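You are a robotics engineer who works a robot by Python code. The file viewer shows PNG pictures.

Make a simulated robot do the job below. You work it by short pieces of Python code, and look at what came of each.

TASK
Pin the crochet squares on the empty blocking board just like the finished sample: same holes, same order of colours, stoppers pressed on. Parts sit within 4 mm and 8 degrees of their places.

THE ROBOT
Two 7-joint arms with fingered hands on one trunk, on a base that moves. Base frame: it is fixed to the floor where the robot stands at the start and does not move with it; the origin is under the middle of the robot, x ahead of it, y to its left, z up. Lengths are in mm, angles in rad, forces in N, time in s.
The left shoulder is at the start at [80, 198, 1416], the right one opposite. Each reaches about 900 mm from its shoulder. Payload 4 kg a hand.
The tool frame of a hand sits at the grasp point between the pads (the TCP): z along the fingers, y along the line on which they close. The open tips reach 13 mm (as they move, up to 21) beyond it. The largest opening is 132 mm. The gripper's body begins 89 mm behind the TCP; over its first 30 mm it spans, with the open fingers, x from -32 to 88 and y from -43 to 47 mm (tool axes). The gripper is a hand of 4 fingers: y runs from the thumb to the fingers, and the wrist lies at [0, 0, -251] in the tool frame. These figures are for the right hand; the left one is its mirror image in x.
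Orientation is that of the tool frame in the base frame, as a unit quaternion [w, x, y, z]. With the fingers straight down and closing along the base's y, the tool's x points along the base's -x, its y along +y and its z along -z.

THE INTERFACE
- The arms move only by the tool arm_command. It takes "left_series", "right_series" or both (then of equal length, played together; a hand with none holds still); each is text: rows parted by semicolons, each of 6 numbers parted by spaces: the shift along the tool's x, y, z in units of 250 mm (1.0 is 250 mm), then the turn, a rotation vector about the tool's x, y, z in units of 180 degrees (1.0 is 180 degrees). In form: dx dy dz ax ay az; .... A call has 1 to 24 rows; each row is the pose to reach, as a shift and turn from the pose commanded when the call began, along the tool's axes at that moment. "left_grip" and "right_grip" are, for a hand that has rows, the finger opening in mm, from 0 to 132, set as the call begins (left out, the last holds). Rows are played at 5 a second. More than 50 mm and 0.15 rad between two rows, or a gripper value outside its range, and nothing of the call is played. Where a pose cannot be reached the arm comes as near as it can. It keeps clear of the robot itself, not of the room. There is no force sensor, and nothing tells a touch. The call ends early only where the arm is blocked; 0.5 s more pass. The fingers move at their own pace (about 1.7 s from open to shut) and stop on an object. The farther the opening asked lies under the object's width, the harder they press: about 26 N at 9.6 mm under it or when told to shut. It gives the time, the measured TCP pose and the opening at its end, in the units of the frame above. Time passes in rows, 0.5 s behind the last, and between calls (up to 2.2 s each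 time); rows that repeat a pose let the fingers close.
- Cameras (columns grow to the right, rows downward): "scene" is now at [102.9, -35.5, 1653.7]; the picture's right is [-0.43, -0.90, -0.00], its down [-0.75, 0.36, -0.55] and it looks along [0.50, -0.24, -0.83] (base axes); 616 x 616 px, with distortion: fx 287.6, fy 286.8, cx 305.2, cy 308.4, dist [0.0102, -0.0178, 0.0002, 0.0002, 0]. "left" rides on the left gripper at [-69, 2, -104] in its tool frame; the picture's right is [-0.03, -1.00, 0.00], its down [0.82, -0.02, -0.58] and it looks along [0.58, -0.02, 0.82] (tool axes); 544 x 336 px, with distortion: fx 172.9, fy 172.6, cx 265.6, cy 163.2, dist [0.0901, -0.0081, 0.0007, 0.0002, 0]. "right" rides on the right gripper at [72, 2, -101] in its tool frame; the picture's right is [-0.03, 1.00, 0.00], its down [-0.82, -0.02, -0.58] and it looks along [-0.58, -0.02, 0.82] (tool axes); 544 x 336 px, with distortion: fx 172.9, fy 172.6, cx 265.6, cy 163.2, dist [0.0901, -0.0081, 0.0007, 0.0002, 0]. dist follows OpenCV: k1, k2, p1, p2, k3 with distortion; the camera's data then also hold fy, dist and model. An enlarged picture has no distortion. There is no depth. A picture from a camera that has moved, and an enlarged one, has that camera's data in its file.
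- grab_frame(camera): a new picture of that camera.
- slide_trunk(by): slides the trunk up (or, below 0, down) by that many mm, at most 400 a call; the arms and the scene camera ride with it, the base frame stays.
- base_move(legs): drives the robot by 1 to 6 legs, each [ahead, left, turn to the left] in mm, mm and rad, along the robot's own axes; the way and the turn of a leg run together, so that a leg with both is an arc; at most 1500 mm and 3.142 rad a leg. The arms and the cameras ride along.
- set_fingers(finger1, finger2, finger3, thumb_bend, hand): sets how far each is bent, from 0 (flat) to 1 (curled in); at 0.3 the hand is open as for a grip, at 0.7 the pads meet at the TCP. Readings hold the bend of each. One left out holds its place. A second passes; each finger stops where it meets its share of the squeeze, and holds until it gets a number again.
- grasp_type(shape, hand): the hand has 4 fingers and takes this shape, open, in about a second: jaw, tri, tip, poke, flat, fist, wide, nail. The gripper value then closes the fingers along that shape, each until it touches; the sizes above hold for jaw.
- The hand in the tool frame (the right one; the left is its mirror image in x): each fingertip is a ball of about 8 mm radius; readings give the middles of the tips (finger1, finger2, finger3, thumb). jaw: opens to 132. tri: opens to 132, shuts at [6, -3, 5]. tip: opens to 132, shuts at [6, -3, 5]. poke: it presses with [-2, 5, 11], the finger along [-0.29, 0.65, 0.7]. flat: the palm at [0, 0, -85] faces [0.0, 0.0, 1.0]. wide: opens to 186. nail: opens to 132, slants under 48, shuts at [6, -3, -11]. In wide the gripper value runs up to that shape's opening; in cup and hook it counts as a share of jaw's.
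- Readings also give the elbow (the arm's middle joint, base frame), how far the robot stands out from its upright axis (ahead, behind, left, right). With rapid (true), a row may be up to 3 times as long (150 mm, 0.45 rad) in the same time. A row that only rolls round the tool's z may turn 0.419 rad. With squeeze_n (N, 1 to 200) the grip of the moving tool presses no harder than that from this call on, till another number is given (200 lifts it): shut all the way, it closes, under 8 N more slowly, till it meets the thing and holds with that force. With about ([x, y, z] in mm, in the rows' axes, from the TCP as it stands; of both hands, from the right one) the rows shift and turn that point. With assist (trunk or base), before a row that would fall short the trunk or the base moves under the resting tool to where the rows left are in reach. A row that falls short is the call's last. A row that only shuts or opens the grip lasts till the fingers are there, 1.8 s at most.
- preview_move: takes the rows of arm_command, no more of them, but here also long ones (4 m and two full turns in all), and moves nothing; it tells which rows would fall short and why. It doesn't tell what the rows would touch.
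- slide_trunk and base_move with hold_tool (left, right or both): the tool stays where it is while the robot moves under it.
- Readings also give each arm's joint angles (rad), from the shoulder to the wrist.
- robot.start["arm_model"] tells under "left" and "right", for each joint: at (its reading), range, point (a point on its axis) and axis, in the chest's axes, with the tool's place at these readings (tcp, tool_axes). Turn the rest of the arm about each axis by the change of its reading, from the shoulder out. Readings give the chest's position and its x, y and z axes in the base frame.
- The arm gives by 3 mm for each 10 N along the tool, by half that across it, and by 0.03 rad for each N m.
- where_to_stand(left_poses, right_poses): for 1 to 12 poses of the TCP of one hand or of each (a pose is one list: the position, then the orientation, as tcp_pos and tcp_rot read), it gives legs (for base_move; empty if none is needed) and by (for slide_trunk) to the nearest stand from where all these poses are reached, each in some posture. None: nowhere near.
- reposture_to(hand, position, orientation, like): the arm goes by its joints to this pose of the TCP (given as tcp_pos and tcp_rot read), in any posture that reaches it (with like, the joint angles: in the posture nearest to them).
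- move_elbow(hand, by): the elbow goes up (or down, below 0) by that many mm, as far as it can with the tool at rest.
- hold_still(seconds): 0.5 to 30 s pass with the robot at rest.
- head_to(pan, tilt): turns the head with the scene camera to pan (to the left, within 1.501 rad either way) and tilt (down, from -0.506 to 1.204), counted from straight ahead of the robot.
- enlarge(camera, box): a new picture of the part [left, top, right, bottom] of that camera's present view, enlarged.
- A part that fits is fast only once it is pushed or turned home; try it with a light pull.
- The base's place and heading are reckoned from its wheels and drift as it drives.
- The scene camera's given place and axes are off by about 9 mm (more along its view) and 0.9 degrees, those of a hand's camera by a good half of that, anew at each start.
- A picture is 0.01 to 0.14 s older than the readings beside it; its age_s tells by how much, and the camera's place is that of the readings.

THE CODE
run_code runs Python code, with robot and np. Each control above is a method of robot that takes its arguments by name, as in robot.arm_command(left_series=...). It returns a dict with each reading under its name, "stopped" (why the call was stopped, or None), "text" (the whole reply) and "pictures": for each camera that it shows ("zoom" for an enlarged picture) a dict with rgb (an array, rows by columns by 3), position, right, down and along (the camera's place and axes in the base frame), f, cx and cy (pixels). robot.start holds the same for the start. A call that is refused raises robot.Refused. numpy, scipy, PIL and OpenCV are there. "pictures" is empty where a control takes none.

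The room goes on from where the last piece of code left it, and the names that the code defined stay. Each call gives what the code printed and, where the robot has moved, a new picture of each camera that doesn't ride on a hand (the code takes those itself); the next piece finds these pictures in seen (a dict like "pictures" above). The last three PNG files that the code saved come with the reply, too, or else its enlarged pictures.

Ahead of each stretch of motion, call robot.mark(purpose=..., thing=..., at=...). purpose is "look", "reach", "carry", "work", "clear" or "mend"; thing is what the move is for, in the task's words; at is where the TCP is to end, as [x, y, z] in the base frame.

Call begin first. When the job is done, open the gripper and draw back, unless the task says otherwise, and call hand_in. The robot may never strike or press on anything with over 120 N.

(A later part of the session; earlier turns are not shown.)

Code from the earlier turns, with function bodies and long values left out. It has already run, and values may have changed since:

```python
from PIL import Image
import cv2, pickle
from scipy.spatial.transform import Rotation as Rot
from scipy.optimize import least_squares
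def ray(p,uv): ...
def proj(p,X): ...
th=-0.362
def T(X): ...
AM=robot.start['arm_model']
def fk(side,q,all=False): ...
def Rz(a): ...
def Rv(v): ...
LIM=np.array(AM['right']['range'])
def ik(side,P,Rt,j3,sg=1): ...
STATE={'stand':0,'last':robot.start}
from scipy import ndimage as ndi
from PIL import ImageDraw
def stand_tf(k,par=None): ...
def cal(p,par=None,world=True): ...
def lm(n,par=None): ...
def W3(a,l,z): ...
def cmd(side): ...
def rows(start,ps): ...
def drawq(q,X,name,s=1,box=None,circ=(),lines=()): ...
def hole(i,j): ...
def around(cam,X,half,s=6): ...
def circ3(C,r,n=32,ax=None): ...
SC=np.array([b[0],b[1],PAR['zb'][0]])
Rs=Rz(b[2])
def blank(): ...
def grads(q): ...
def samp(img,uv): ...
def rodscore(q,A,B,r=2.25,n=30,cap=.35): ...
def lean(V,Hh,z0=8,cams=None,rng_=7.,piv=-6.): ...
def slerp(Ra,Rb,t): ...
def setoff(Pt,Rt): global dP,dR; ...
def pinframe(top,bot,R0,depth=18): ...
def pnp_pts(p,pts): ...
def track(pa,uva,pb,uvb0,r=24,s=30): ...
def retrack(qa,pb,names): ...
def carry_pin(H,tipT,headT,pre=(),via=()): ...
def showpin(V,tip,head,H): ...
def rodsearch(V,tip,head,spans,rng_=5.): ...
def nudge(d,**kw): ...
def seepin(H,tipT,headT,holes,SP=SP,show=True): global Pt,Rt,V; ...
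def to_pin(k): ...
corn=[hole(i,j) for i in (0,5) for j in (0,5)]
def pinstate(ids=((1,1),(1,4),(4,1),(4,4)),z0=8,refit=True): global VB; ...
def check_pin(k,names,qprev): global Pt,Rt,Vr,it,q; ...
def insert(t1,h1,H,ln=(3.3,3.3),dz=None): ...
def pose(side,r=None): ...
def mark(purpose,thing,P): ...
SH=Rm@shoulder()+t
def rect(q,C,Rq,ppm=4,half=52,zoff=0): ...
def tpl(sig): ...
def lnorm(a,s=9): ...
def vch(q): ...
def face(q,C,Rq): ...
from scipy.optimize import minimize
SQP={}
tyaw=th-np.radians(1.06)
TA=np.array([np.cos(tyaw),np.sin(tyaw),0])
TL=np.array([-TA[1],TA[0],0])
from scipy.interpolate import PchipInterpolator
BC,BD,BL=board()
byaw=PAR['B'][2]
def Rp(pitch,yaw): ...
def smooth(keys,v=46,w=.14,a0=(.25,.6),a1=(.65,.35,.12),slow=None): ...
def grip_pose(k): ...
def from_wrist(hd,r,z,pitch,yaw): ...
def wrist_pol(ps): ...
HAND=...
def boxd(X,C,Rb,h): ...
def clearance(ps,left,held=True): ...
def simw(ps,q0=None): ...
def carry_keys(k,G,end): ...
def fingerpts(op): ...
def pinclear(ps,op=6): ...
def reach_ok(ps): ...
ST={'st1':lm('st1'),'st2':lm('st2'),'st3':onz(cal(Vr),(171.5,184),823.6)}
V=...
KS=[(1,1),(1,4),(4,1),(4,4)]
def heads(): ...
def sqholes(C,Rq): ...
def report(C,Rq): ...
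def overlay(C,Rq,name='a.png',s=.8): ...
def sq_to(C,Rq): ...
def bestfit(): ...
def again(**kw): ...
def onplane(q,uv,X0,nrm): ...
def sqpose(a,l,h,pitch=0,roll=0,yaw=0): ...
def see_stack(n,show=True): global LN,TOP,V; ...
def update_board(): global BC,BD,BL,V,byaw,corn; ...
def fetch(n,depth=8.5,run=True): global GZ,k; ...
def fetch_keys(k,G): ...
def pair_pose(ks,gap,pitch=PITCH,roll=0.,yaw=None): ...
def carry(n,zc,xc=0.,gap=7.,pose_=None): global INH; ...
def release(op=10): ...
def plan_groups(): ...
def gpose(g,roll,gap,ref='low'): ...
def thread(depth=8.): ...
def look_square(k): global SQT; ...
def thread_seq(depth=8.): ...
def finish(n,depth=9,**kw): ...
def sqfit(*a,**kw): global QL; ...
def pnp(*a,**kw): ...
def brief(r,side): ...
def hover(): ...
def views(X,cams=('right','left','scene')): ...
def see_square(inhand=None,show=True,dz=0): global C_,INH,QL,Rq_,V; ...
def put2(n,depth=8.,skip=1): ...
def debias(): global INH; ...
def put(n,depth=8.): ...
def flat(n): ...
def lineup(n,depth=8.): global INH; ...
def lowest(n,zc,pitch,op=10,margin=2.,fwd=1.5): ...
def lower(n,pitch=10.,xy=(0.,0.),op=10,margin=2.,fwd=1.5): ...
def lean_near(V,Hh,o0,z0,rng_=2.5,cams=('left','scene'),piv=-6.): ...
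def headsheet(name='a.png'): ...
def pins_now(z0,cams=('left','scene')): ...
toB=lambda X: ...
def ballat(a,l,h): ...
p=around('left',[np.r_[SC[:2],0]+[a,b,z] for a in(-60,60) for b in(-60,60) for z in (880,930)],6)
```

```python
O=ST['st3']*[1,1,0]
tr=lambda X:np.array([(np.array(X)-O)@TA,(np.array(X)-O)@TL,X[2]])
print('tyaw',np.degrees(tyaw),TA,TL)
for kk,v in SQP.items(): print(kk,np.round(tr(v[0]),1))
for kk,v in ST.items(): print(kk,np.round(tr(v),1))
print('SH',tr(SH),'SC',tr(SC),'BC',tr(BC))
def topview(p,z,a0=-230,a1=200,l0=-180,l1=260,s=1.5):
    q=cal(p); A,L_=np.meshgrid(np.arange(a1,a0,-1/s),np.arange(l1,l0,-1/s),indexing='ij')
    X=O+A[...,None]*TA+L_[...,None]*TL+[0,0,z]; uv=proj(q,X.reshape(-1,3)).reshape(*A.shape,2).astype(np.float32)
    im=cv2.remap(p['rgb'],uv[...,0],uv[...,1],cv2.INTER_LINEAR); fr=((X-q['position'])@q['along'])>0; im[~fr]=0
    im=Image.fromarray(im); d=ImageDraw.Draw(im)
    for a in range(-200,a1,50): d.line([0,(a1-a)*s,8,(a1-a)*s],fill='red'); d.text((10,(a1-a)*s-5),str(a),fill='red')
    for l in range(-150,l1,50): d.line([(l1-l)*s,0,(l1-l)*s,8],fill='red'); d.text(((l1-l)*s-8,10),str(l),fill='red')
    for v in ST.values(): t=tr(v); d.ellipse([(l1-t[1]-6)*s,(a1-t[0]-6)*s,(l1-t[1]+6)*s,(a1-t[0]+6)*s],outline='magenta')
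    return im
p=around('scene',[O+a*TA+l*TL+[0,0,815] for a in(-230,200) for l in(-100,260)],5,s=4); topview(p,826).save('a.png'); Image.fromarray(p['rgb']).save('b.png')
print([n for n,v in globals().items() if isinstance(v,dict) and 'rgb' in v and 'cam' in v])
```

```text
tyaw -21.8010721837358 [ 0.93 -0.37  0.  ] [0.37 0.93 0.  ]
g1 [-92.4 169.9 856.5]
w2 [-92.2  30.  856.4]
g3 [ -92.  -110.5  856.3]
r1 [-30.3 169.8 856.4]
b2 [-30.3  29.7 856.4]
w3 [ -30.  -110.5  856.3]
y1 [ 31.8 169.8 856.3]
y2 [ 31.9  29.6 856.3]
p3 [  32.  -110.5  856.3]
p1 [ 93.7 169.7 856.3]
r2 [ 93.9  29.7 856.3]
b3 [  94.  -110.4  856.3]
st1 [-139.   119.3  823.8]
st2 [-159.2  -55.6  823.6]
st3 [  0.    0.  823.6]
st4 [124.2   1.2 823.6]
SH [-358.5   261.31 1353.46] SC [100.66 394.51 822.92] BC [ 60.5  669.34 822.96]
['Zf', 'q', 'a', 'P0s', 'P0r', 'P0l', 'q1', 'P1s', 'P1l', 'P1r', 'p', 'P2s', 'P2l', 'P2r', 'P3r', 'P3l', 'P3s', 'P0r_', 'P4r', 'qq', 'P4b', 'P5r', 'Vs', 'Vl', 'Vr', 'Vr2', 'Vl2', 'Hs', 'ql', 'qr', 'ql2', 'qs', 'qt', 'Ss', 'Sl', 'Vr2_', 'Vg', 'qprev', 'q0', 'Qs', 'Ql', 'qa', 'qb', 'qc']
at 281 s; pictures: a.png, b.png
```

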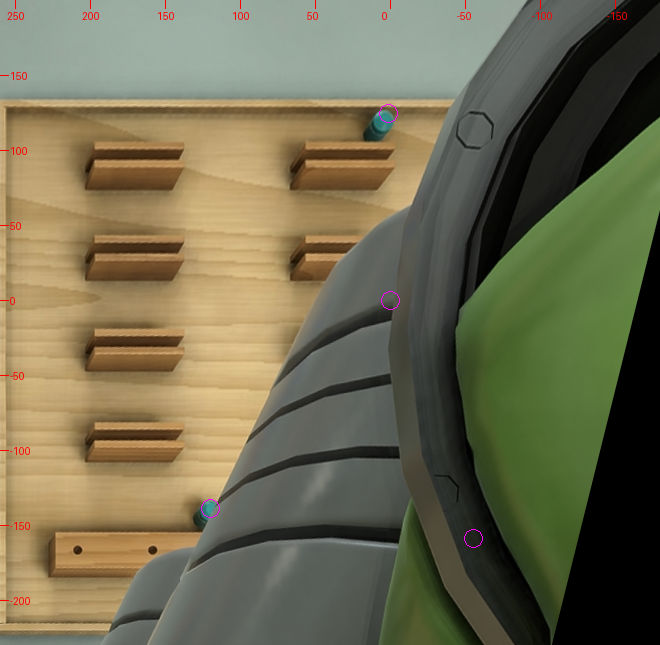

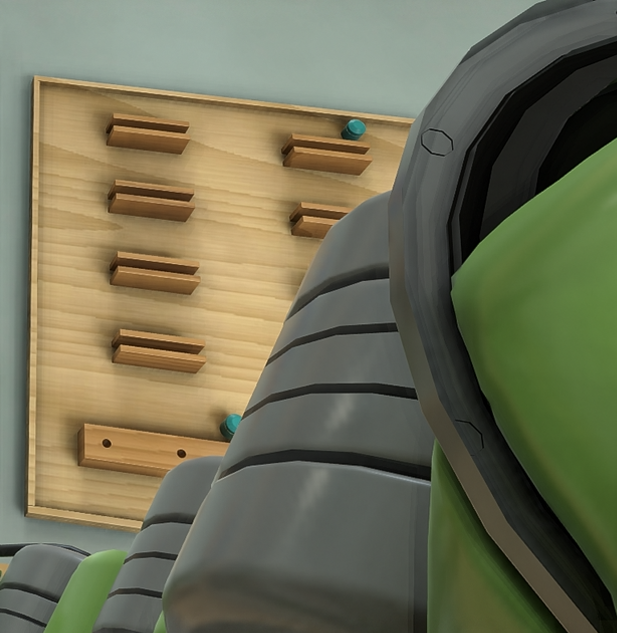

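```python
Xs=[lm(('S',i,j)) for i in (0,5) for j in (0,5)]
SP_=[lm(('S',i,j)) for i,j in KS]; print(np.round(SP_,1))
ps_=around('scene',Xs+[x+[0,0,110] for x in SP_],8); qs=pnp(ps_,nm='S',search=9,quiet=True)
pl_=around('left',corn+Xs+[x+[0,0,110] for x in SP_],8); 
try: ql=pnp(pl_,search=9)
except Exception as e: print(e)
ims=[]
for q_,r_,s_ in ((qs,30,4),(ql,30,4)):
    for x in SP_:
        uv=proj(q_,x+[0,0,93]); ims.append(drawq(q_,[],None,s_,box=(uv[0]-r_,uv[1]-r_,uv[0]+r_,uv[1]+r_),circ=[circ3(x+[0,0,85],6,24),circ3(x+[0,0,98],6,24),circ3(x+[0,0,102.5],3.5,16)]))
out=Image.new('RGB',(4*240,2*240))
for i,im in enumerate(ims): out.paste(im,((i%4)*240,(i//4)*240))
out.save('a.png'); print(ql['f'],np.linalg.norm(ql['position']-SP_[1]),toB(ql['position']),toB(qs['position']))
```

```text
[[ 674.3 -313.6  823. ]
 [ 701.5 -240.6  823. ]
 [ 747.2 -340.8  823. ]
 [ 774.5 -267.8  823. ]]
1037.4 553.3216419166365 [-50.37 269.86 260.45] [-558.52  -33.26  779.38]
at 281 s; pictures: a.png
```

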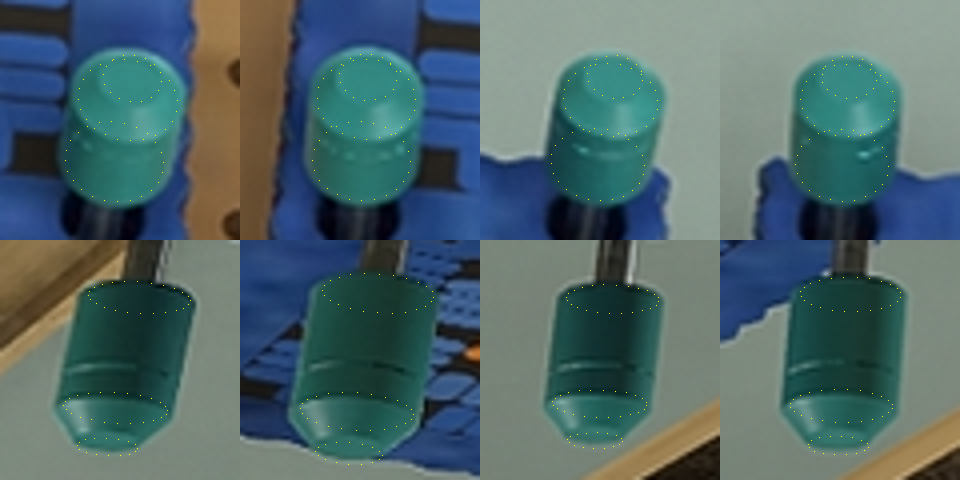

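```python
from scipy.spatial import ConvexHull
SPR=dict(R=6.25,h1=14.,h2=18.,rt=3.7)
def st_outline(q,B,ax,n=72,pr=None):
    pr=pr or SPR; ax=ax/np.linalg.norm(ax)
    X=np.r_[circ3(B,pr['R'],90,ax),circ3(B+ax*pr['h1'],pr['R'],90,ax),circ3(B+ax*pr['h2'],pr['rt'],90,ax)]; uv=proj(q,X); H=uv[ConvexHull(uv).vertices]
    H=np.r_[H,H[:1]]; s=np.r_[0,np.cumsum(np.linalg.norm(np.diff(H,axis=0),axis=1))]; t=np.linspace(0,s[-1],n,endpoint=False)
    f=lambda t:np.c_[np.interp(t%s[-1],s,H[:,0]),np.interp(t%s[-1],s,H[:,1])]
    p=f(t); d=f(t+.7)-f(t-.7); d/=np.linalg.norm(d,axis=1)[:,None]; return p,np.c_[d[:,1],-d[:,0]],H
def hull_dist(H,pts):
    d=np.diff(H,axis=0); L_=np.linalg.norm(d,axis=1); ok=L_>1e-6; n=np.c_[d[ok,1],-d[ok,0]]/L_[ok,None]
    return (((pts[:,None]-H[:-1][ok][None])*n[None]).sum(2)).max(1)
def tealness(c):
    c=np.asarray(c,float)+6; a=np.log(c[...,1]/c[...,0]); b=np.log(c[...,2]/c[...,1]); return (a>.33)&(b<.16)&(b>-.38)
def st_edges(q,B,ax,w=6,occ=None,pr=None):
    im=q.get('_f')
    if im is None: im=q['_f']=cv2.GaussianBlur(q['rgb'].astype(np.float32),(0,0),.6)
    p,n,H=st_outline(q,B,ax,pr=pr); t=np.arange(-w-3,w+3.01,.25); out=[]
    for pi,ni in zip(p,n):
        pts=pi+t[:,None]*ni
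        if pts.min()<1 or pts[:,0].max()>im.shape[1]-2 or pts[:,1].max()>im.shape[0]-2: continue
        if occ is not None and occ(pi): continue
        c=np.stack([ndi.map_coordinates(im[...,j],[pts[:,1],pts[:,0]],order=1) for j in range(3)],1); m=tealness(c)
        if not m[:6].all() or m[-6:].any(): continue
        i=np.where(m)[0].max()
        if i<8 or i>len(t)-9 or not m[:i].all(): continue
        ci=c[max(i-12,0):i-6].mean(0); co=c[i+7:i+13].mean(0); v=(c-ci)@(co-ci)/((co-ci)@(co-ci)+1e-9); seg=np.clip(v[i-7:i+8],0,1)
        out.append(pi+ni*(t[i-7]-.125+.25*(1-seg).sum()))
    return np.array(out).reshape(-1,2)
def st_coarse(q,B,ax,s=30):
    m=tealness(cv2.GaussianBlur(q['rgb'].astype(np.float32),(0,0),.8)).astype(np.float32); H=st_outline(q,B,ax)[2]
    lo=np.floor(H.min(0)).astype(int)-3; hi=np.ceil(H.max(0)).astype(int)+3; t=np.zeros((hi[1]-lo[1],hi[0]-lo[0]),np.float32); cv2.fillPoly(t,[np.round(H-lo).astype(np.int32)],1)
    M=np.pad(m,200); A=M[lo[1]-s+200:hi[1]+s+200,lo[0]-s+200:hi[0]+s+200]; r=cv2.matchTemplate(A,t*1.6-.6,cv2.TM_CCORR); y,x=np.unravel_index(r.argmax(),r.shape)
    D=(B-q['position'])@q['along']; return B+((x-s)*q['right']+(y-s)*q['down'])*D/q['f'],r.max()/t.sum()
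def st_fit(qs_,B0,ax0=np.array([0,0,1.]),sB=(3,3,3),sA=.05,fitR=False,occ=None,it=(6,3,2),frame=np.eye(3)):
    a=np.cross(ax0,[1,0,0]); a/=np.linalg.norm(a); b=np.cross(ax0,a); x=np.r_[0,0,0,0,0,0.]; sg=np.r_[sB,sA,sA,.5 if fitR else 1e-3]
    un=lambda x:(B0+frame@x[:3],ax0+x[3]*a+x[4]*b,dict(SPR,R=SPR['R']+x[5]))
    for w in it:
        B,ax,pr=un(x); E=[st_edges(q,B,ax,w,occ[i] if occ else None,pr) for i,q in enumerate(qs_)]
        def res(x):
            B,ax,pr=un(x); return np.concatenate([hull_dist(st_outline(q,B,ax,pr=pr)[2],e)/.6 for q,e in zip(qs_,E) if len(e)]+[x/sg])
        s=least_squares(res,x,x_scale=sg,loss='soft_l1',f_scale=1,diff_step=None,jac='3-point'); x=s.x
    B,ax,pr=un(x); return B,ax/np.linalg.norm(ax),pr['R'],[len(e) for e in E],float(np.median(np.abs(s.fun[:-6]))*.6) if len(s.fun)>6 else 9,E
for x in SP_:
    o=st_fit([qs,ql],x+[0,0,85],fitR=True,sA=.01); print(np.round(o[0]-x,2),np.round(o[1],3),round(o[2],2),o[3],round(o[4],2))
blank()
```

```text
[-0.1  -0.15 84.92] [ 0. -0.  1.] 6.86 [72, 66] 0.33
[-0.11  0.08 85.09] [ 0. -0.  1.] 6.94 [72, 71] 0.36
[-0.23  0.07 84.85] [-0.    0.01  1.  ] 6.73 [72, 72] 0.26
[-0.16  0.09 84.82] [-0.01 -0.    1.  ] 6.75 [72, 72] 0.31
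at 281 s; pictures: z.png
```

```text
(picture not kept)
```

```python
SPR['R']=6.75
EE=[]
for x in SP_:
    o=st_fit([qs,ql],x+[0,0,85],sA=.01); EE.append(o)
def res(x):
    pr=dict(R=x[0],h1=x[1],h2=x[2],rt=x[3]); return np.concatenate([hull_dist(st_outline(q_,o[0]+x[4+3*i:7+3*i],np.array([0,0,1.]),pr=pr)[2],e) for i,o in enumerate(EE) for q_,e in zip((qs,ql),o[5])])
s=least_squares(res,np.r_[6.75,14,18,3.7,np.zeros(12)],loss='soft_l1',f_scale=.5,jac='3-point',diff_step=1e-3); print(s.x[:4],[np.round(o[0]+s.x[4+3*i:7+3*i]-SP_[i],2) for i,o in enumerate(EE)],np.median(np.abs(s.fun)))
def Rs_(t,yaw):
    h=np.array([np.cos(yaw),np.sin(yaw),0]); t=np.radians(t); z=h*np.sin(t)-np.array([0,0,1.])*np.cos(t); x=-h*np.cos(t)-np.array([0,0,1.])*np.sin(t); return np.array([x,np.cross(z,x),z]).T
GP=np.array([18,0,5.])
def caps(op):
    g=op/2; J=np.array([[8+g,5],[24.5+g*.9,-7-g*.2],[38+g*.5,-39],[33,-89]]); rad=[8.0,8.8,10,11]; X=[];r=[]
    for sx in (18,-18):
        for sy in (1,-1):
            for i in range(3):
                for t in np.linspace(0,1,9)[:-1]:
                    y,z=J[i]+(J[i+1]-J[i])*t; X.append([sx,sy*y,z]); r.append(rad[i]+(rad[i+1]-rad[i])*t)
    return np.array(X),np.array(r)
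RT=np.array([TA,TL,[0,0,1.]]).T; ZF=805.8
OBS=[(O+a*TA+l*TL+[0,0,ZF+10.5],RT,np.array([10,30.5,10.5])) for a in(-92,-30,32,94) for l in (170,30,-110)]+[(O-165.5*TA+135*TL+[0,0,ZF+10.6],RT,np.array([11,93,10.6])),(O+143*TA+[0,0,ZF+4],RT,np.array([3,300,4.5])),(O-216*TA+[0,0,ZF+4],RT,np.array([3,300,4.5]))]
def trayclear(P,Rm,op=20,skip=()):
    X,r=caps(op); W=X@Rm.T+P; d=min((boxd(W,*o)-r).min() for o in OBS)
    for n,v in ST.items():
        if n not in skip: d=min(d,(boxd(W,v-[0,0,9],RT,np.array([6.5,6.5,9]))-r).min())
    return d
for n,v in ST.items():
    G=np.r_[v[:2],ZF+11]; hd=np.degrees(np.arctan2(*(G-SH)[1::-1])-tyaw); print(n,'heading in tray',round(hd),'r',round(np.hypot(*(G-SH)[:2])))
    for t in (10,15,20,25,30,35):
        print('  ',t,[ (y,round(trayclear(G-Rs_(t,tyaw+np.radians(y))@GP,Rs_(t,tyaw+np.radians(y)),skip=[n]),1)) for y in (-90,-75,-60,-45,-30,-20,-10,0,10,20)])
blank()
```

```text
[ 6.83 14.06 16.82  3.87] [array([-0.13, -0.13, 85.1 ]), array([-0.14,  0.08, 85.22]), array([-0.3 ,  0.17, 85.07]), array([-0.27,  0.1 , 85.08])] 0.21386756854225142
st1 heading in tray -33 r 261
   10 [(-90, np.float64(-14.6)), (-75, np.float64(-14.0)), (-60, np.float64(-13.3)), (-45, np.float64(-11.7)), (-30, np.float64(-8.5)), (-20, np.float64(-5.4)), (-10, np.float64(-5.2)), (0, np.float64(-6.2)), (10, np.float64(-2.7)), (20, np.float64(-5.4))]
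   15 [(-90, np.float64(-14.6)), (-75, np.float64(-14.1)), (-60, np.float64(-13.4)), (-45, np.float64(-11.8)), (-30, np.float64(-8.8)), (-20, np.float64(-6.4)), (-10, np.float64(-3.2)), (0, np.float64(-5.2)), (10, np.float64(-2.1)), (20, np.float64(-6.4))]
   20 [(-90, np.float64(-14.6)), (-75, np.float64(-14.2)), (-60, np.float64(-13.6)), (-45, np.float64(-12.0)), (-30, np.float64(-9.5)), (-20, np.float64(-7.2)), (-10, np.float64(-3.1)), (0, np.float64(-3.5)), (10, np.float64(-3.1)), (20, np.float64(-7.2))]
   25 [(-90, np.float64(-14.6)), (-75, np.float64(-14.3)), (-60, np.float64(-13.7)), (-45, np.float64(-12.3)), (-30, np.float64(-10.1)), (-20, np.float64(-7.8)), (-10, np.float64(-4.2)), (0, np.float64(-0.8)), (10, np.float64(-4.2)), (20, np.float64(-7.8))]
   30 [(-90, np.float64(-14.6)), (-75, np.float64(-14.3)), (-60, np.float64(-14.0)), (-45, np.float64(-12.5)), (-30, np.float64(-10.7)), (-20, np.float64(-8.3)), (-10, np.float64(-5.4)), (0, np.float64(-0.6)), (10, np.float64(-5.4)), (20, np.float64(-8.3))]
   35 [(-90, np.float64(-14.6)), (-75, np.float64(-14.4)), (-60, np.float64(-14.2)), (-45, np.float64(-12.9)), (-30, np.float64(-11.2)), (-20, np.float64(-8.9)), (-10, np.float64(-6.7)), (0, np.float64(-2.1)), (10, np.float64(-6.7)), (20, np.float64(-8.9))]
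st2 heading in tray -58 r 374
   10 [(-90, np.float64(16.9)), (-75, np.float64(10.3)), (-60, np.float64(10.1)), (-45, np.float64(14.3)), (-30, np.float64(19.9)), (-20, np.float64(22.0)), (-10, np.float64(17.4)), (0, np.float64(14.2)), (10, np.float64(11.2)), (20, np.float64(9.4))]
   15 [(-90, np.float64(17.1)), (-75, np.float64(12.5)), (-60, np.float64(12.5)), (-45, np.float64(15.2)), (-30, np.float64(20.5)), (-20, np.float64(22.7)), (-10, np.float64(18.1)), (0, np.float64(15.1)), (10, np.float64(13.2)), (20, np.float64(12.0))]
   20 [(-90, np.float64(16.8)), (-75, np.float64(14.8)), (-60, np.float64(14.8)), (-45, np.float64(16.2)), (-30, np.float64(21.5)), (-20, np.float64(23.6)), (-10, np.float64(19.1)), (0, np.float64(16.2)), (10, np.float64(15.2)), (20, np.float64(14.6))]
   25 [(-90, np.float64(16.6)), (-75, np.float64(16.3)), (-60, np.float64(17.1)), (-45, np.float64(17.8)), (-30, np.float64(23.0)), (-20, np.float64(25.1)), (-10, np.float64(20.7)), (0, np.float64(17.8)), (10, np.float64(17.2)), (20, np.float64(17.1))]
   30 [(-90, np.float64(16.2)), (-75, np.float64(15.7)), (-60, np.float64(17.0)), (-45, np.float64(19.9)), (-30, np.float64(24.8)), (-20, np.float64(27.0)), (-10, np.float64(22.7)), (0, np.float64(19.8)), (10, np.float64(19.3)), (20, np.float64(19.6))]
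   35 [(-90, np.float64(15.9)), (-75, np.float64(15.1)), (-60, np.float64(16.2)), (-45, np.float64(18.9)), (-30, np.float64(23.1)), (-20, np.float64(26.7)), (-10, np.float64(25.1)), (0, np.float64(22.2)), (10, np.float64(21.4)), (20, np.float64(22.0))]
st3 heading in tray -36 r 444
   10 [(-90, np.float64(-10.1)), (-75, np.float64(-11.0)), (-60, np.float64(-9.7)), (-45, np.float64(-6.3)), (-30, np.float64(-8.5)), (-20, np.float64(-10.5)), (-10, np.float64(-11.7)), (0, np.float64(-11.7)), (10, np.float64(-11.7)), (20, np.float64(-11.7))]
   15 [(-90, np.float64(-10.7)), (-75, np.float64(-10.8)), (-60, np.float64(-9.3)), (-45, np.float64(-6.0)), (-30, np.float64(-7.1)), (-20, np.float64(-8.7)), (-10, np.float64(-8.7)), (0, np.float64(-8.7)), (10, np.float64(-8.7)), (20, np.float64(-8.7))]
   20 [(-90, np.float64(-11.3)), (-75, np.float64(-10.7)), (-60, np.float64(-9.0)), (-45, np.float64(-5.7)), (-30, np.float64(-5.5)), (-20, np.float64(-5.7)), (-10, np.float64(-5.7)), (0, np.float64(-5.7)), (10, np.float64(-5.7)), (20, np.float64(-5.7))]
   25 [(-90, np.float64(-11.9)), (-75, np.float64(-10.6)), (-60, np.float64(-9.1)), (-45, np.float64(-5.2)), (-30, np.float64(-2.8)), (-20, np.float64(-2.8)), (-10, np.float64(-2.8)), (0, np.float64(-2.8)), (10, np.float64(-2.8)), (20, np.float64(-4.8))]
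   30 [(-90, np.float64(-12.3)), (-75, np.float64(-10.9)), (-60, np.float64(-9.5)), (-45, np.float64(-4.9)), (-30, np.float64(0.0)), (-20, np.float64(0.0)), (-10, np.float64(0.0)), (0, np.float64(0.0)), (10, np.float64(-1.4)), (20, np.float64(-5.9))]
   35 [(-90, np.float64(-12.7)), (-75, np.float64(-11.3)), (-60, np.float64(-9.2)), (-45, np.float64(-4.5)), (-30, np.float64(2.6)), (-20, np.float64(2.6)), (-10, np.float64(2.6)), (0, np.float64(1.7)), (10, np.float64(-2.9)), (20, np.float64(-7.0))]
st4 heading in tray -28 r 548
   10 [(-90, np.float64(-11.3)), (-75, np.float64(-5.5)), (-60, np.float64(-5.5)), (-45, np.float64(-4.0)), (-30, np.float64(-0.7)), (-20, np.float64(2.0)), (-10, np.float64(4.9)), (0, np.float64(8.0)), (10, np.float64(3.7)), (20, np.float64(-1.3))]
   15 [(-90, np.float64(-11.6)), (-75, np.float64(-5.5)), (-60, np.float64(-5.5)), (-45, np.float64(-4.0)), (-30, np.float64(-0.7)), (-20, np.float64(2.0)), (-10, np.float64(4.9)), (0, np.float64(8.0)), (10, np.float64(2.5)), (20, np.float64(-2.4))]
   20 [(-90, np.float64(-11.8)), (-75, np.float64(-6.1)), (-60, np.float64(-5.5)), (-45, np.float64(-4.0)), (-30, np.float64(-0.7)), (-20, np.float64(2.0)), (-10, np.float64(4.9)), (0, np.float64(6.7)), (10, np.float64(1.3)), (20, np.float64(-3.5))]
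   25 [(-90, np.float64(-12.1)), (-75, np.float64(-6.9)), (-60, np.float64(-5.5)), (-45, np.float64(-4.0)), (-30, np.float64(-0.7)), (-20, np.float64(2.0)), (-10, np.float64(4.9)), (0, np.float64(5.1)), (10, np.float64(0.1)), (20, np.float64(-4.7))]
   30 [(-90, np.float64(-12.3)), (-75, np.float64(-7.9)), (-60, np.float64(-5.5)), (-45, np.float64(-4.0)), (-30, np.float64(-0.7)), (-20, np.float64(2.0)), (-10, np.float64(4.9)), (0, np.float64(3.6)), (10, np.float64(-1.3)), (20, np.float64(-5.8))]
   35 [(-90, np.float64(-12.7)), (-75, np.float64(-8.7)), (-60, np.float64(-5.5)), (-45, np.float64(-4.0)), (-30, np.float64(-0.7)), (-20, np.float64(2.0)), (-10, np.float64(4.9)), (0, np.float64(1.8)), (10, np.float64(-2.8)), (20, np.float64(-6.9))]
at 281 s; pictures: z.png
```

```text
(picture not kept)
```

```python
SPR.update(R=6.79,h1=14.05,h2=16.9,rt=3.85); ZF=806.8; GH=11.3
print(np.round(AM['right']['range'],2), STATE['last']['right_joints'] if 'right_joints' in STATE['last'] else [x for x in STATE['last'] if 'right' in x])
def stpose(n,t,y,dz=0): Rm=Rs_(t,tyaw+np.radians(y)); return (np.r_[ST[n][:2],ZF+GH+dz]-Rm@GP,Rm)
def pinpose(kk,t,y,gap=5): Rm=Rs_(t,byaw+np.radians(y)); return (hole(*kk)+[0,0,95+gap+GH]-Rm@GP,Rm)
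for n,t,y in (('st1',27,0),('st2',25,-20),('st3',35,-20),('st4',25,-2)):
    print(n,[(t_,y_,round(trayclear(*stpose(n,t_,y_),op=19,skip=[n]),1)) for t_ in (t-3,t,t+3) for y_ in (y-4,y,y+4)])
blank()
```

```text
[[-1.87  1.87]
 [-1.15  2.16]
 [-0.45  1.66]
 [ 0.03  2.57]
 [-2.86  2.86]
 [-2.86  2.86]
 [-3.    3.  ]] ['right_tcp_pos', 'right_tcp_rot', 'right_gripper_width', 'right_shape', 'right_bend', 'right_fingertips', 'right_joint angles', 'right_elbow', "right joints allow a turn about the tool's z of"]
st1 [(24, -4, np.float64(-0.4)), (24, 0, np.float64(-0.3)), (24, 4, np.float64(-0.4)), (27, -4, np.float64(-1.1)), (27, 0, np.float64(1.0)), (27, 4, np.float64(-1.1)), (30, -4, np.float64(-1.8)), (30, 0, np.float64(0.3)), (30, 4, np.float64(-1.8))]
st2 [(22, -24, np.float64(25.1)), (22, -20, np.float64(24.2)), (22, -16, np.float64(22.3)), (25, -24, np.float64(26.1)), (25, -20, np.float64(25.2)), (25, -16, np.float64(23.3)), (28, -24, np.float64(27.1)), (28, -20, np.float64(26.3)), (28, -16, np.float64(24.5))]
st3 [(32, -24, np.float64(2.4)), (32, -20, np.float64(2.4)), (32, -16, np.float64(2.4)), (35, -24, np.float64(3.9)), (35, -20, np.float64(3.9)), (35, -16, np.float64(3.9)), (38, -24, np.float64(5.5)), (38, -20, np.float64(5.5)), (38, -16, np.float64(5.5))]
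st4 [(22, -6, np.float64(6.5)), (22, -2, np.float64(7.7)), (22, 2, np.float64(5.6)), (25, -6, np.float64(6.5)), (25, -2, np.float64(6.8)), (25, 2, np.float64(4.7)), (28, -6, np.float64(6.5)), (28, -2, np.float64(5.8)), (28, 2, np.float64(3.8))]
at 281 s; pictures: z.png
```

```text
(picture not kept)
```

```python
def occluder(q,P,Rm,op,B,m=1.):
    X,r=caps(op); W=X@Rm.T+P; c=q['position']; D=np.linalg.norm(B-c)
    body=np.array([[x,y,z] for x in(-20,10,40,70) for y in(-28,0,28) for z in(-105,-135,-170)]); W=np.r_[W,body@Rm.T+P]; r=np.r_[r,np.full(len(body),20)]
    keep=np.linalg.norm(W-c,axis=1)>45; W=W[keep]; r=r[keep]
    def f(d):
        s=(W-c)@d; return bool(((np.linalg.norm(W-c-s[:,None]*d,axis=1)<r+m)&(s<D+2)&(s>0)).any())
    return f
for kk in KS:
    row=[]
    for y in (-50,-40,-30,-20,30,45,60):
        P,Rm=pinpose(kk,26,y); B=hole(*kk)+[0,0,100]; fr=[]
        for q_ in (V['left'],V['scene']):
            f=occluder(q_,P,Rm,13,B); pts=st_outline(q_,B,np.array([0,0,1.]))[0]; fr.append(round(1-np.mean([f(ray(q_,p_)) for p_ in pts]),2))
        fr.append(not occluder(V['left'],P,Rm,13,B)(ray(V['left'],proj(V['left'],B-[0,0,6]))))
        row.append((y,*fr))
    print(kk,[(a,float(b),float(c),d) for a,b,c,d in row])
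for nm,ps in (('st4',stpose('st4',25,-2)),('st3',stpose('st3',35,-20)),('st2',stpose('st2',25,-20)),('st1',stpose('st1',27,0)),('44',pinpose((4,4),25,-35)),('11',pinpose((1,1),27,-35)),('44b',pinpose((4,4),25,45))):
    print(nm,wrist_pol(ps),simw([ps]))
print(STATE['last']['right_joint angles'])
blank()
```

```text
(1, 1) [(-50, 0.74, 0.0, True), (-40, 0.69, 0.12, True), (-30, 0.5, 0.0, True), (-20, 0.29, 0.0, True), (30, 0.38, 0.0, True), (45, 0.26, 0.18, True), (60, 0.24, 0.11, True)]
(1, 4) [(-50, 0.56, 0.0, True), (-40, 0.65, 0.12, True), (-30, 0.43, 0.1, True), (-20, 0.15, 0.0, False), (30, 0.19, 0.0, True), (45, 0.14, 0.07, True), (60, 0.0, 0.0, False)]
(4, 1) [(-50, 0.61, 0.26, True), (-40, 0.75, 0.24, True), (-30, 0.72, 0.0, True), (-20, 0.57, 0.0, True), (30, 0.53, 0.0, True), (45, 0.4, 0.33, True), (60, 0.28, 0.0, True)]
(4, 4) [(-50, 0.24, 0.0, True), (-40, 0.61, 0.33, True), (-30, 0.53, 0.18, True), (-20, 0.64, 0.0, True), (30, 0.39, 0.0, False), (45, 0.29, 0.19, True), (60, 0.18, 0.17, True)]
st4 (np.float64(-34.388612418892734), np.float64(467.63225674670366), np.float64(1057.9938145288259)) [array([1.18, 0.38, 0.  , 1.31, 2.91, 1.57, 0.55])]
st3 (np.float64(-43.75329645900897), np.float64(318.6615654382128), np.float64(1038.3730448055874)) [array([ 1.34, -0.1 ,  0.05,  1.8 ,  2.98,  1.41,  0.75])]
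st2 (np.float64(-69.48986972036158), np.float64(306.9773674946155), np.float64(1057.9938145288259)) [array([ 1.79, -0.16,  0.1 ,  1.87,  2.89,  1.83,  0.18])]
st1 (np.float64(-51.056231656637316), np.float64(185.33473970869173), np.float64(1054.6368011447905)) [array([ 1.47, -0.51,  0.05,  2.19,  2.98,  1.71,  0.18])]
44 (np.float64(52.80061169752944), np.float64(590.2199705020886), np.float64(1174.157305202548)) [array([-0.35,  0.91, -0.05,  0.84,  2.17,  1.83,  2.11])]
11 (np.float64(50.20223002374194), np.float64(480.94054008689204), np.float64(1170.8002918185125)) [array([-0.3 ,  0.39,  0.21,  1.39,  1.97,  2.16,  1.78])]
44b (np.float64(41.55584936363428), np.float64(551.629909714455), np.float64(1174.157305202548)) [array([-0.15,  0.69,  0.05,  1.1 ,  2.8 ,  1.74,  0.59])]
[-0.524, -0.042, -0.021, 1.545, 1.574, 0.815, 1.223]
at 281 s; pictures: z.png
```

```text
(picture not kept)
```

```python
def postures(ps,j3s=(-.4,0,.4,.8,1.2,1.6)):
    Rm,t=stand_tf(STATE['stand']); P=Rm.T@(ps[0]-t); R_=Rm.T@ps[1]; r=STATE['last']; C=np.array(r['chest position']); Rc=np.array(r['chest axes']).T
    for sg in (1,-1):
        for j3 in j3s:
            kq=ik('right',Rc.T@(P-C),Rc.T@R_,j3,sg)
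            if kq is not None: print('   ',sg,np.round(kq,2),'margin %.2f'%np.minimum(kq-LIM[:,0],LIM[:,1]-kq).min())
for nm,ps in (('st4',stpose('st4',25,-2)),('st3',stpose('st3',35,-20)),('st2',stpose('st2',25,-60)),('st1',stpose('st1',27,0)),('44',pinpose((4,4),25,-35)),('11',pinpose((1,1),27,-35))):
    print(nm); postures(ps,(-.4,0,.6,1.2))
blank()
```

```text
st4
    1 [ 1.18  0.58 -0.4   1.51  2.91  1.57  0.55] margin -0.04
    1 [1.18 0.38 0.   1.31 2.91 1.57 0.55] margin -0.04
    1 [1.18 0.13 0.6  0.87 2.96 1.45 0.57] margin -0.10
    1 [1.18 0.05 1.2  0.07 3.11 1.12 0.61] margin -0.25
    -1 [ 1.18  0.58 -0.4   1.51  0.69 -1.57 -1.67] margin 0.05
    -1 [ 1.18  0.38  0.    1.31  0.69 -1.57 -1.67] margin 0.45
    -1 [ 1.18  0.13  0.6   0.87  0.65 -1.45 -1.74] margin 0.69
    -1 [ 1.18  0.05  1.2   0.07  0.58 -1.12 -1.93] margin 0.04
st3
    1 [ 1.34  0.13 -0.4   2.03  2.98  1.41  0.75] margin -0.12
    1 [ 1.34 -0.08  0.    1.83  2.98  1.41  0.75] margin -0.12
    1 [ 1.34 -0.38  0.6   1.45  3.02  1.31  0.77] margin -0.16
    1 [ 1.34 -0.66  1.2   0.95  3.12  1.1   0.78] margin -0.26
    -1 [ 1.34  0.13 -0.4   2.03  0.64 -1.41 -1.58] margin 0.05
    -1 [ 1.34 -0.08  0.    1.83  0.64 -1.41 -1.59] margin 0.45
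    -1 [ 1.34 -0.38  0.6   1.45  0.62 -1.31 -1.64] margin 0.53
    -1 [ 1.34 -0.66  1.2   0.95  0.57 -1.1  -1.77] margin 0.46
st2
    1 [ 1.59  0.02 -0.4   2.2   2.62  1.66  1.12] margin 0.05
    1 [ 1.59 -0.18  0.    2.    2.62  1.66  1.12] margin 0.24
    1 [ 1.59 -0.5   0.6   1.63  2.67  1.55  1.17] margin 0.20
    1 [ 1.59 -0.81  1.2   1.17  2.75  1.33  1.26] margin 0.11
    -1 [ 1.59  0.02 -0.4   2.2   0.48 -1.66 -1.02] margin 0.05
    -1 [ 1.59 -0.18  0.    2.    0.48 -1.66 -1.02] margin 0.28
    -1 [ 1.59 -0.5   0.6   1.63  0.43 -1.55 -1.06] margin 0.28
    -1 [ 1.59 -0.81  1.2   1.17  0.35 -1.33 -1.14] margin 0.28
st1
    1 [ 1.47 -0.28 -0.4   2.41  2.98  1.71  0.18] margin -0.12
    1 [ 1.47 -0.48  0.    2.22  2.98  1.71  0.18] margin -0.12
    1 [ 1.47 -0.82  0.6   1.86  3.03  1.6   0.2 ] margin -0.17
    1 [ 1.47 -1.18  1.2   1.44  3.14  1.38  0.21] margin -0.27
    -1 [ 1.47 -0.28 -0.4   2.41  0.88 -1.71 -1.91] margin 0.05
    -1 [ 1.47 -0.48  0.    2.22  0.88 -1.71 -1.91] margin 0.35
    -1 [ 1.47 -0.82  0.6   1.86  0.84 -1.6  -1.99] margin 0.33
    -1 [ 1.47 -1.18  1.2   1.44  0.78 -1.38 -2.15] margin -0.03
44
    1 [-0.35  1.09 -0.4   1.02  2.17  1.83  2.11] margin 0.05
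    1 [-0.35  0.89  0.    0.81  2.18  1.83  2.11] margin 0.45
    1 [-0.35  0.78  0.6   0.09  2.28  1.55  2.32] margin 0.06
    -1 [-0.35  1.09 -0.4   1.02  0.18 -1.83  0.12] margin 0.05
    -1 [-0.35  0.89  0.    0.81  0.18 -1.83  0.12] margin 0.45
    -1 [-0.35  0.78  0.6   0.09  0.05 -1.55  0.09] margin 0.06
11
    1 [-0.3   0.69 -0.4   1.72  1.95  2.19  1.75] margin 0.05
    1 [-0.3   0.49  0.    1.52  1.95  2.19  1.76] margin 0.45
    1 [-0.3   0.21  0.6   1.11  2.03  2.06  1.87] margin 0.80
    1 [-0.3   0.02  1.2   0.49  2.17  1.79  2.08] margin 0.46
    -1 [-0.3   0.69 -0.4   1.72  0.35 -2.19  0.15] margin 0.05
    -1 [-0.3   0.49  0.    1.52  0.35 -2.19  0.15] margin 0.45
    -1 [-0.3   0.21  0.6   1.11  0.28 -2.06  0.11] margin 0.80
    -1 [-0.3   0.02  1.2   0.49  0.14 -1.79  0.06] margin 0.46
at 281 s; pictures: z.png
```

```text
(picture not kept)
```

```python
def q_of(ps,j3,sg):
    Rm,t=stand_tf(STATE['stand']); r=STATE['last']; C=np.array(r['chest position']); Rc=np.array(r['chest axes']).T
    return ik('right',Rc.T@(Rm.T@(ps[0]-t)-C),Rc.T@Rm.T@ps[1],j3,sg)
def p_of(q):
    Rm,t=stand_tf(STATE['stand']); r=STATE['last']; C=np.array(r['chest position']); Rc=np.array(r['chest axes']).T; P,R_=fk('right',q)
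    return (Rm@(C+Rc@P)+t,Rm@Rc@R_)
P,Rm=cmd('right'); print(np.round(q_of((P,Rm),0,1),2))
K1=(P-20*BD+[0,0,10],Rm); K2=(P-62*BD-25*BL+[0,0,48],Rp(76,byaw-.03))
hov=stpose('st4',25,-2,48); pre=stpose('st4',27,-2,95); pre=(pre[0]-25*TA+25*TL,pre[1])
qa=q_of(K2,0,1); qb=q_of(pre,0,-1); print(np.round(qa,2),np.round(qb,2))
mid=[]
for t in np.linspace(0,1,9)[1:-1]:
    qq_=qa+(qb-qa)*t; qq_[1]+=.0*np.sin(np.pi*t); mid.append(p_of(qq_)); print(np.round(qq_,2),np.round(tr(mid[-1][0])),np.round(RT.T@mid[-1][1][:,2],2))
ps=smooth([(P,Rm),K1,K2]+mid+[pre,hov],v=49,w=.148); print(len(ps),clearance([(P,Rm)]+ps[2:],[],held=False),pinclear([(P,Rm)]+ps,19))
blank()
```

```text
[-0.53 -0.05  0.    1.53  1.57  0.82  1.22]
[-0.62 -0.24  0.    1.89  1.69  1.02  0.98] [ 1.17  0.3   0.    1.73  0.89 -1.98 -1.4 ]
[-0.4  -0.17  0.    1.87  1.59  0.65  0.68] [  26.  607. 1024.] [0.9  0.43 0.01]
[-0.17 -0.1   0.    1.85  1.49  0.27  0.39] [  78.  599. 1078.] [0.85 0.5  0.17]
[ 0.05 -0.03  0.    1.83  1.39 -0.1   0.09] [ 123.  576. 1101.] [0.79 0.58 0.2 ]
[ 0.28  0.03  0.    1.81  1.29 -0.48 -0.21] [ 167.  532. 1090.] [0.76 0.64 0.09]
[ 0.5   0.1   0.    1.79  1.19 -0.85 -0.51] [ 204.  453. 1053.] [ 0.77  0.63 -0.13]
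[ 0.72  0.17  0.    1.77  1.09 -1.23 -0.8 ] [ 221.  335. 1002.] [ 0.76  0.5  -0.41]
[ 0.95  0.24  0.    1.75  0.99 -1.61 -1.1 ] [196. 185. 954.] [ 0.68  0.26 -0.69]
39 {'pins': 23} 10.7
at 281 s; pictures: z.png
```

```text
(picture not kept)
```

```python
def resample(dense,v=49,w=.148,a0=(.25,.6),a1=(.65,.35,.12)):
    Pk=np.array([d[0] for d in dense]); Rr=Rot.from_matrix(np.array([d[1] for d in dense]))
    ds=np.maximum(np.linalg.norm(np.diff(Pk,axis=0),axis=1)/v,(Rr[:-1].inv()*Rr[1:]).magnitude()/w); cs=np.r_[0,np.cumsum(ds+1e-9)]
    n=max(0,int(np.ceil(cs[-1]-sum(a0)-sum(a1)))); sp=np.r_[a0,np.ones(n),a1]; ss=np.minimum(np.cumsum(sp)/sp.sum()*cs[-1],cs[-1])
    from scipy.spatial.transform import Slerp
    Ro=Slerp(cs,Rr)(ss).as_matrix(); return [(np.array([np.interp(s_,cs,Pk[:,j]) for j in range(3)]),R_) for s_,R_ in zip(ss,Ro)],cs[-1]
P,Rm=cmd('right'); q0_=q_of((P,Rm),0,1); K1=(P-20*BD+[0,0,12],Rm); q1_=q_of(K1,0,1)
hov=stpose('st4',25,-2,48); qh=q_of(hov,0,-1)
e0=P-p_of(q0_)[0]; print(e0,hov[0]-p_of(qh)[0])
def dense_of(x,n=60):
    qs_=np.array([x[0],x[1],0,x[2],x[3],0,x[4]]); qm=(qs_+qh)/2; qm[[0,1,3,5]]+=x[5:9]
    Q=np.array([q0_,q1_,qs_,qm,qh]); t=np.array([0,.05,x[9],(x[9]+1)/2,1]); f=PchipInterpolator(t,Q); return [p_of(q_) for q_ in f(np.linspace(0,1,n))],f
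obsx={'sample':(SC+[0,0,51],Rs,np.array([50,50,52.])),'pins':(BC+[0,0,47],Rz(byaw),np.array([49,49,48.])),'table':(W3(750,-150,700),Rz(th),np.array([320,570,127.]))}
def cost(x):
    if not .15<x[9]<.7: return 99
    D,f=dense_of(x,36); L_=resample(D)[1]; pen=0
    for i,(P_,R_) in enumerate(D[2:]):
        X=HAND@R_.T+P_
        for n,o in obsx.items(): pen+=max(0,(min(35,8+6*i) if n!='table' else 20)-boxd(X,*o).min())*.1
    return L_+pen
x0=np.array([-.05,-.42,2.0,1.3,.4,0,0,0,0,.35]); s=minimize(cost,x0,method='Nelder-Mead',options=dict(maxfev=700,initial_simplex=x0+np.r_[np.zeros((1,10)),np.eye(10)*.15])); print(np.round(s.x,2),s.fun)
D,f=dense_of(s.x,200); ps,L_=resample(D); print(len(ps),L_,clearance(ps[1:],[],held=False),pinclear([(P,Rm)]+ps,19))
for p_,q_ in zip(ps,simw(ps)): print(np.round(tr(p_[0])),np.round(RT.T@p_[1][:,2],2),np.round(q_,2))
blank()
```

```text
[-0.34  0.88 -0.3 ] [-0.27  0.1  -0.11]
[-0.01 -0.47  2.02  1.34  0.75  0.12  0.4  -0.13 -0.56  0.31] 30.927877505062
34 30.942846402899846 {} 10.4
[ -5. 645. 905.] [ 0.89  0.4  -0.21] [-0.55 -0.07  0.    1.57  1.58  0.86  1.2 ]
[-13. 627. 922.] [ 0.9   0.4  -0.19] [-0.55 -0.15  0.    1.68  1.58  0.86  1.12]
[ -6. 597. 945.] [ 0.9   0.42 -0.12] [-0.48 -0.23  0.    1.78  1.55  0.74  1.05]
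[ -1. 572. 964.] [ 0.89  0.44 -0.07] [-0.39 -0.3   0.    1.85  1.51  0.62  1.  ]
[  1. 551. 978.] [ 0.88  0.47 -0.03] [-0.31 -0.36  0.    1.91  1.47  0.49  0.96]
[  1. 535. 988.] [ 0.87  0.49 -0.01] [-0.23 -0.4   0.    1.95  1.43  0.36  0.92]
[  0. 522. 993.] [0.86 0.52 0.  ] [-0.15 -0.44  0.    1.99  1.38  0.24  0.88]
[ -1. 513. 994.] [ 0.84  0.54 -0.  ] [-0.08 -0.46  0.    2.01  1.33  0.12  0.85]
[ -0. 507. 991.] [ 0.82  0.57 -0.02] [-0.01 -0.29 -0.35  2.2   0.12  0.01  1.96]
[  5. 507. 987.] [ 0.8   0.6  -0.04] [ 0.05 -0.33 -0.25  2.14  1.3  -0.11  0.71]
[ 15. 511. 985.] [ 0.78  0.62 -0.06] [ 0.1  -0.3  -0.25  2.13  1.29 -0.22  0.63]
[ 29. 516. 985.] [ 0.76  0.65 -0.07] [ 0.15 -0.25 -0.25  2.11  1.27 -0.33  0.56]
[ 46. 519. 986.] [ 0.74  0.67 -0.09] [ 0.2  -0.19 -0.25  2.08  1.25 -0.44  0.49]
[ 65. 521. 987.] [ 0.72  0.69 -0.11] [ 0.25 -0.13 -0.25  2.05  1.24 -0.54  0.42]
[ 85. 520. 989.] [ 0.7   0.7  -0.14] [ 0.29 -0.06 -0.25  2.02  1.22 -0.65  0.35]
[107. 516. 991.] [ 0.69  0.71 -0.17] [ 0.33  0.01 -0.25  1.99  1.21 -0.75  0.28]
[129. 509. 994.] [ 0.67  0.71 -0.21] [ 0.38  0.08 -0.25  1.96  1.19 -0.84  0.21]
[151. 498. 997.] [ 0.67  0.7  -0.25] [ 0.42  0.14 -0.25  1.93  1.18 -0.94  0.14]
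[ 174.  484. 1001.] [ 0.66  0.69 -0.29] [ 0.46  0.21 -0.25  1.9   1.16 -1.03  0.07]
[ 195.  465. 1004.] [ 0.66  0.67 -0.34] [ 0.5   0.28 -0.25  1.86  1.14 -1.12 -0.01]
[ 215.  442. 1007.] [ 0.66  0.64 -0.39] [ 0.55  0.34 -0.25  1.83  1.13 -1.21 -0.09]
[ 232.  415. 1008.] [ 0.66  0.61 -0.44] [ 0.59  0.4  -0.25  1.8   1.11 -1.29 -0.17]
[ 246.  383. 1006.] [ 0.66  0.56 -0.5 ] [ 0.64  0.45 -0.25  1.77  1.09 -1.37 -0.27]
[254. 344. 997.] [ 0.66  0.51 -0.55] [ 0.69  0.48 -0.25  1.74  1.06 -1.44 -0.37]
[252. 301. 977.] [ 0.65  0.44 -0.62] [ 0.75  0.49 -0.25  1.71  1.03 -1.5  -0.5 ]
[246. 256. 958.] [ 0.64  0.37 -0.68] [ 0.81  0.5  -0.25  1.69  1.   -1.55 -0.62]
[236. 212. 940.] [ 0.61  0.3  -0.73] [ 0.87  0.5  -0.25  1.67  0.97 -1.6  -0.75]
[222. 168. 923.] [ 0.58  0.24 -0.78] [ 0.93  0.51 -0.25  1.64  0.93 -1.65 -0.89]
[204. 125. 908.] [ 0.54  0.17 -0.82] [ 0.99  0.51 -0.25  1.62  0.9  -1.7  -1.04]
[184.  83. 895.] [ 0.5   0.11 -0.86] [ 1.05  0.51 -0.25  1.6   0.86 -1.73 -1.19]
[162.  43. 885.] [ 0.46  0.05 -0.89] [ 1.11  0.52 -0.25  1.59  0.82 -1.76 -1.35]
[148.  18. 880.] [ 0.44  0.01 -0.9 ] [ 1.15  0.52 -0.25  1.58  0.79 -1.77 -1.46]
[141.   5. 879.] [ 0.43 -0.01 -0.9 ] [ 1.17  0.52 -0.25  1.58  0.78 -1.77 -1.53]
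[139.   1. 878.] [ 0.42 -0.02 -0.91] [ 1.18  0.52 -0.25  1.58  0.77 -1.77 -1.55]
at 281 s; pictures: z.png
```

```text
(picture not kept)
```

```python
def twist(Rm,a): return Rm@Rv([0,0,a])
def dense_keys(keys,n=240,v=49,w=.148):
    Rm0=keys[len(keys)//2][1]; Pk=np.array([k_[0] for k_ in keys]); rv=np.array([Rot.from_matrix(Rm0.T@k_[1]).as_rotvec() for k_ in keys])
    t=np.r_[0,np.cumsum([max(np.linalg.norm(b[0]-a[0])/v,np.linalg.norm(Rot.from_matrix(a[1].T@b[1]).as_rotvec())/w,.02) for a,b in zip(keys[:-1],keys[1:])])]
    Y=PchipInterpolator(t,np.c_[Pk,rv])(np.linspace(0,t[-1],n)); return [(y[:3],Rm0@Rv(y[3:])) for y in Y]
def sing(j1,j2,j4,roll): return p_of(np.array([j1,j2,0,j4,1.57,0,roll]))
P,Rm=cmd('right'); K1=(P-19*BD+[0,0,12],Rm)
S=sing(.28,-.42,1.98,0.); print('S',tr(S[0]),RT.T@S[1],wrist_pol(S))
print('start',RT.T@Rm,'\nend',RT.T@hov[1])
blank()
```

```text
S [ 72.03 400.22 990.81] [[ 0.01  0.31  0.95]
 [ 0.01 -0.95  0.31]
 [ 1.    0.   -0.01]] (np.float64(16.481313064051392), np.float64(201.11617605422083), np.float64(993.709097448129))
start [[ 0.41 -0.18  0.89]
 [-0.91 -0.11  0.4 ]
 [ 0.03 -0.98 -0.21]] 
end [[-0.91  0.03  0.42]
 [ 0.03  1.   -0.01]
 [-0.42  0.   -0.91]]
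at 281 s; pictures: z.png
```

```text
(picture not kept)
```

```python
def level(z,roll):
    z=z/np.linalg.norm(z); r_=np.cross(z,[0,0,1.]); r_/=np.linalg.norm(r_); d=np.cross(z,r_); x=r_*np.cos(roll)+d*np.sin(roll); return np.array([x,np.cross(z,x),z]).T
S=sing(.26,-.41,1.96,0.); zS=S[1][:,2]; WS=S[0]-251.3*zS; lat=np.cross([0,0,1.],zS); lat/=np.linalg.norm(lat)
hov=stpose('st4',25,-2,48)
def Kat(d,roll,dp=0,dz=0,fw=0):
    R_=level(zS+[0,0,-dp],np.radians(roll)); return (S[0]+lat*d+[0,0,dz]+fw*zS,R_)
K2=(P-30*BD-50*BL+[0,0,62],level(Rm[:,2]*.6+zS*.4,np.radians(12)))
K3=Kat(-150,76,.42,-14,32); pre=stpose('st4',33,0,75); pre=(pre[0]+75*TL-5*TA,pre[1])
keys=[(P,Rm),K1,K2,Kat(45,42),Kat(0,50),Kat(-45,58),K3,pre,hov]
ps,L_=resample(dense_keys(keys)); print(len(ps),L_,clearance(ps[1:],[],held=False),pinclear([(P,Rm)]+ps,19))
for p_,q_ in zip(ps,simw(ps)): print(np.round(tr(p_[0])),np.round(RT.T@p_[1][:,2],2),np.round(q_,2))
if len(ps)<=24: print(robot.preview_move(right_series=rows(cmd('right'),ps))['text'])
blank()
```

```text
22 18.514312532766553 {'sample': 11} 10.6
[ -5. 644. 905.] [ 0.89  0.4  -0.21] [-0.55 -0.08  0.    1.57  1.58  0.85  1.19]
[-14. 632. 927.] [ 0.9   0.39 -0.2 ] [-0.56 -0.15  0.05  1.66  1.61  0.89  1.15]
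[ -7. 606. 953.] [ 0.91  0.38 -0.16] [-0.52 -0.22  0.05  1.77  1.61  0.87  1.26]
[  4. 576. 966.] [ 0.92  0.37 -0.12] [-0.45 -0.28  0.05  1.83  1.6   0.79  1.43]
[ 19. 542. 975.] [ 0.93  0.36 -0.08] [-0.34 -0.33  0.05  1.87  1.57  0.67  1.65]
[ 35. 505. 981.] [ 0.94  0.34 -0.04] [-0.2  -0.35  0.    1.92  1.54  0.52  1.89]
[ 52. 465. 984.] [ 0.94  0.33 -0.02] [-0.02 -0.36 -0.05  1.97  1.52  0.32  2.15]
[ 68. 422. 984.] [ 0.94  0.33 -0.02] [ 0.2  -0.36 -0.1   2.01  1.6   0.08  2.34]
[ 83. 378. 984.] [ 0.94  0.33 -0.02] [ 0.42 -0.38 -0.05  1.98  1.6  -0.19  2.61]
[102. 340. 983.] [ 0.94  0.33 -0.07] [ 0.61 -0.49  0.26  1.81  1.46 -0.42  2.98]
[122. 319. 979.] [ 0.92  0.34 -0.19] [ 0.7  -0.79  0.96  1.35  1.39 -0.54  3.16]
[139. 300. 974.] [ 0.89  0.33 -0.31] [ 0.75 -0.99  1.57  0.82  1.4  -0.59  3.18]
[153. 275. 969.] [ 0.86  0.3  -0.42] [ 0.8  -0.92  1.62  0.74  1.15 -0.68  3.53]
[157. 243. 961.] [ 0.83  0.24 -0.51] [ 0.84 -0.86  1.62  0.73  0.97 -0.78  3.81]
[154. 211. 952.] [ 0.79  0.18 -0.59] [ 0.89 -0.82  1.62  0.72  0.85 -0.87  4.04]
[147. 177. 941.] [ 0.73  0.12 -0.67] [ 0.93 -0.76  1.62  0.7   0.75 -0.98  4.23]
[138. 139. 929.] [ 0.67  0.06 -0.74] [ 0.99 -0.68  1.62  0.63  0.69 -1.09  4.37]
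[132.  95. 914.] [ 0.58  0.01 -0.81] [ 1.05 -0.54  1.62  0.46  0.64 -1.17  4.46]
[133.  50. 898.] [ 0.5  -0.01 -0.87] [ 1.11 -0.31  1.62  0.14  0.61 -1.18  4.44]
[136.  21. 886.] [ 0.45 -0.01 -0.89] [ 1.15 -0.1   1.57 -0.1   0.59 -1.14  4.39]
[138.   6. 880.] [ 0.43 -0.01 -0.9 ] [ 1.17  0.04  1.52 -0.26  0.58 -1.1   4.34]
[138.   1. 878.] [ 0.42 -0.01 -0.91] [ 1.18  0.05  1.47 -0.19  0.58 -1.13  4.36]
right hand would fall short: row 11, 12, 13, 14, 15, 16, 17, 18, 19, 20, 21, 22 (row 11: the arm would meet the robot's body; short by 16.0 mm and 0.087 rad; another posture of the arm reaches the last pose; with assist the robot looks for a place from which the rows are in reach)
right fingertips at the last pose, as now bent (base frame): [[607.0, -652.0, 864.0], [637.0, -666.0, 879.0], [627.0, -686.0, 880.0], [597.0, -674.0, 865.0]]
at 281 s; pictures: scene, z.png
```

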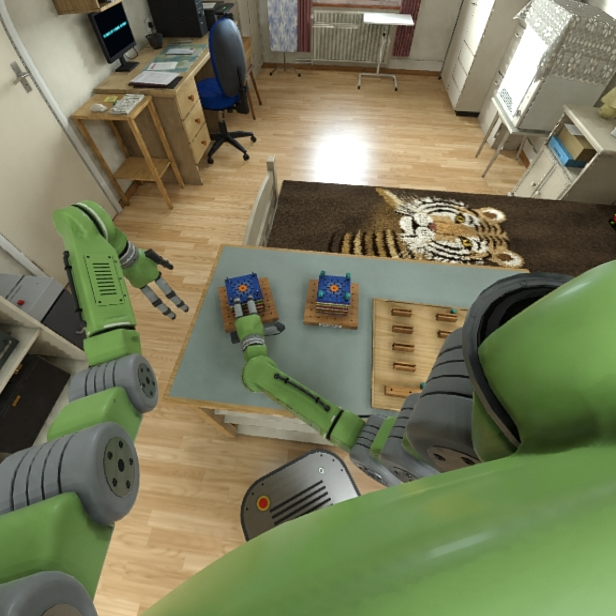

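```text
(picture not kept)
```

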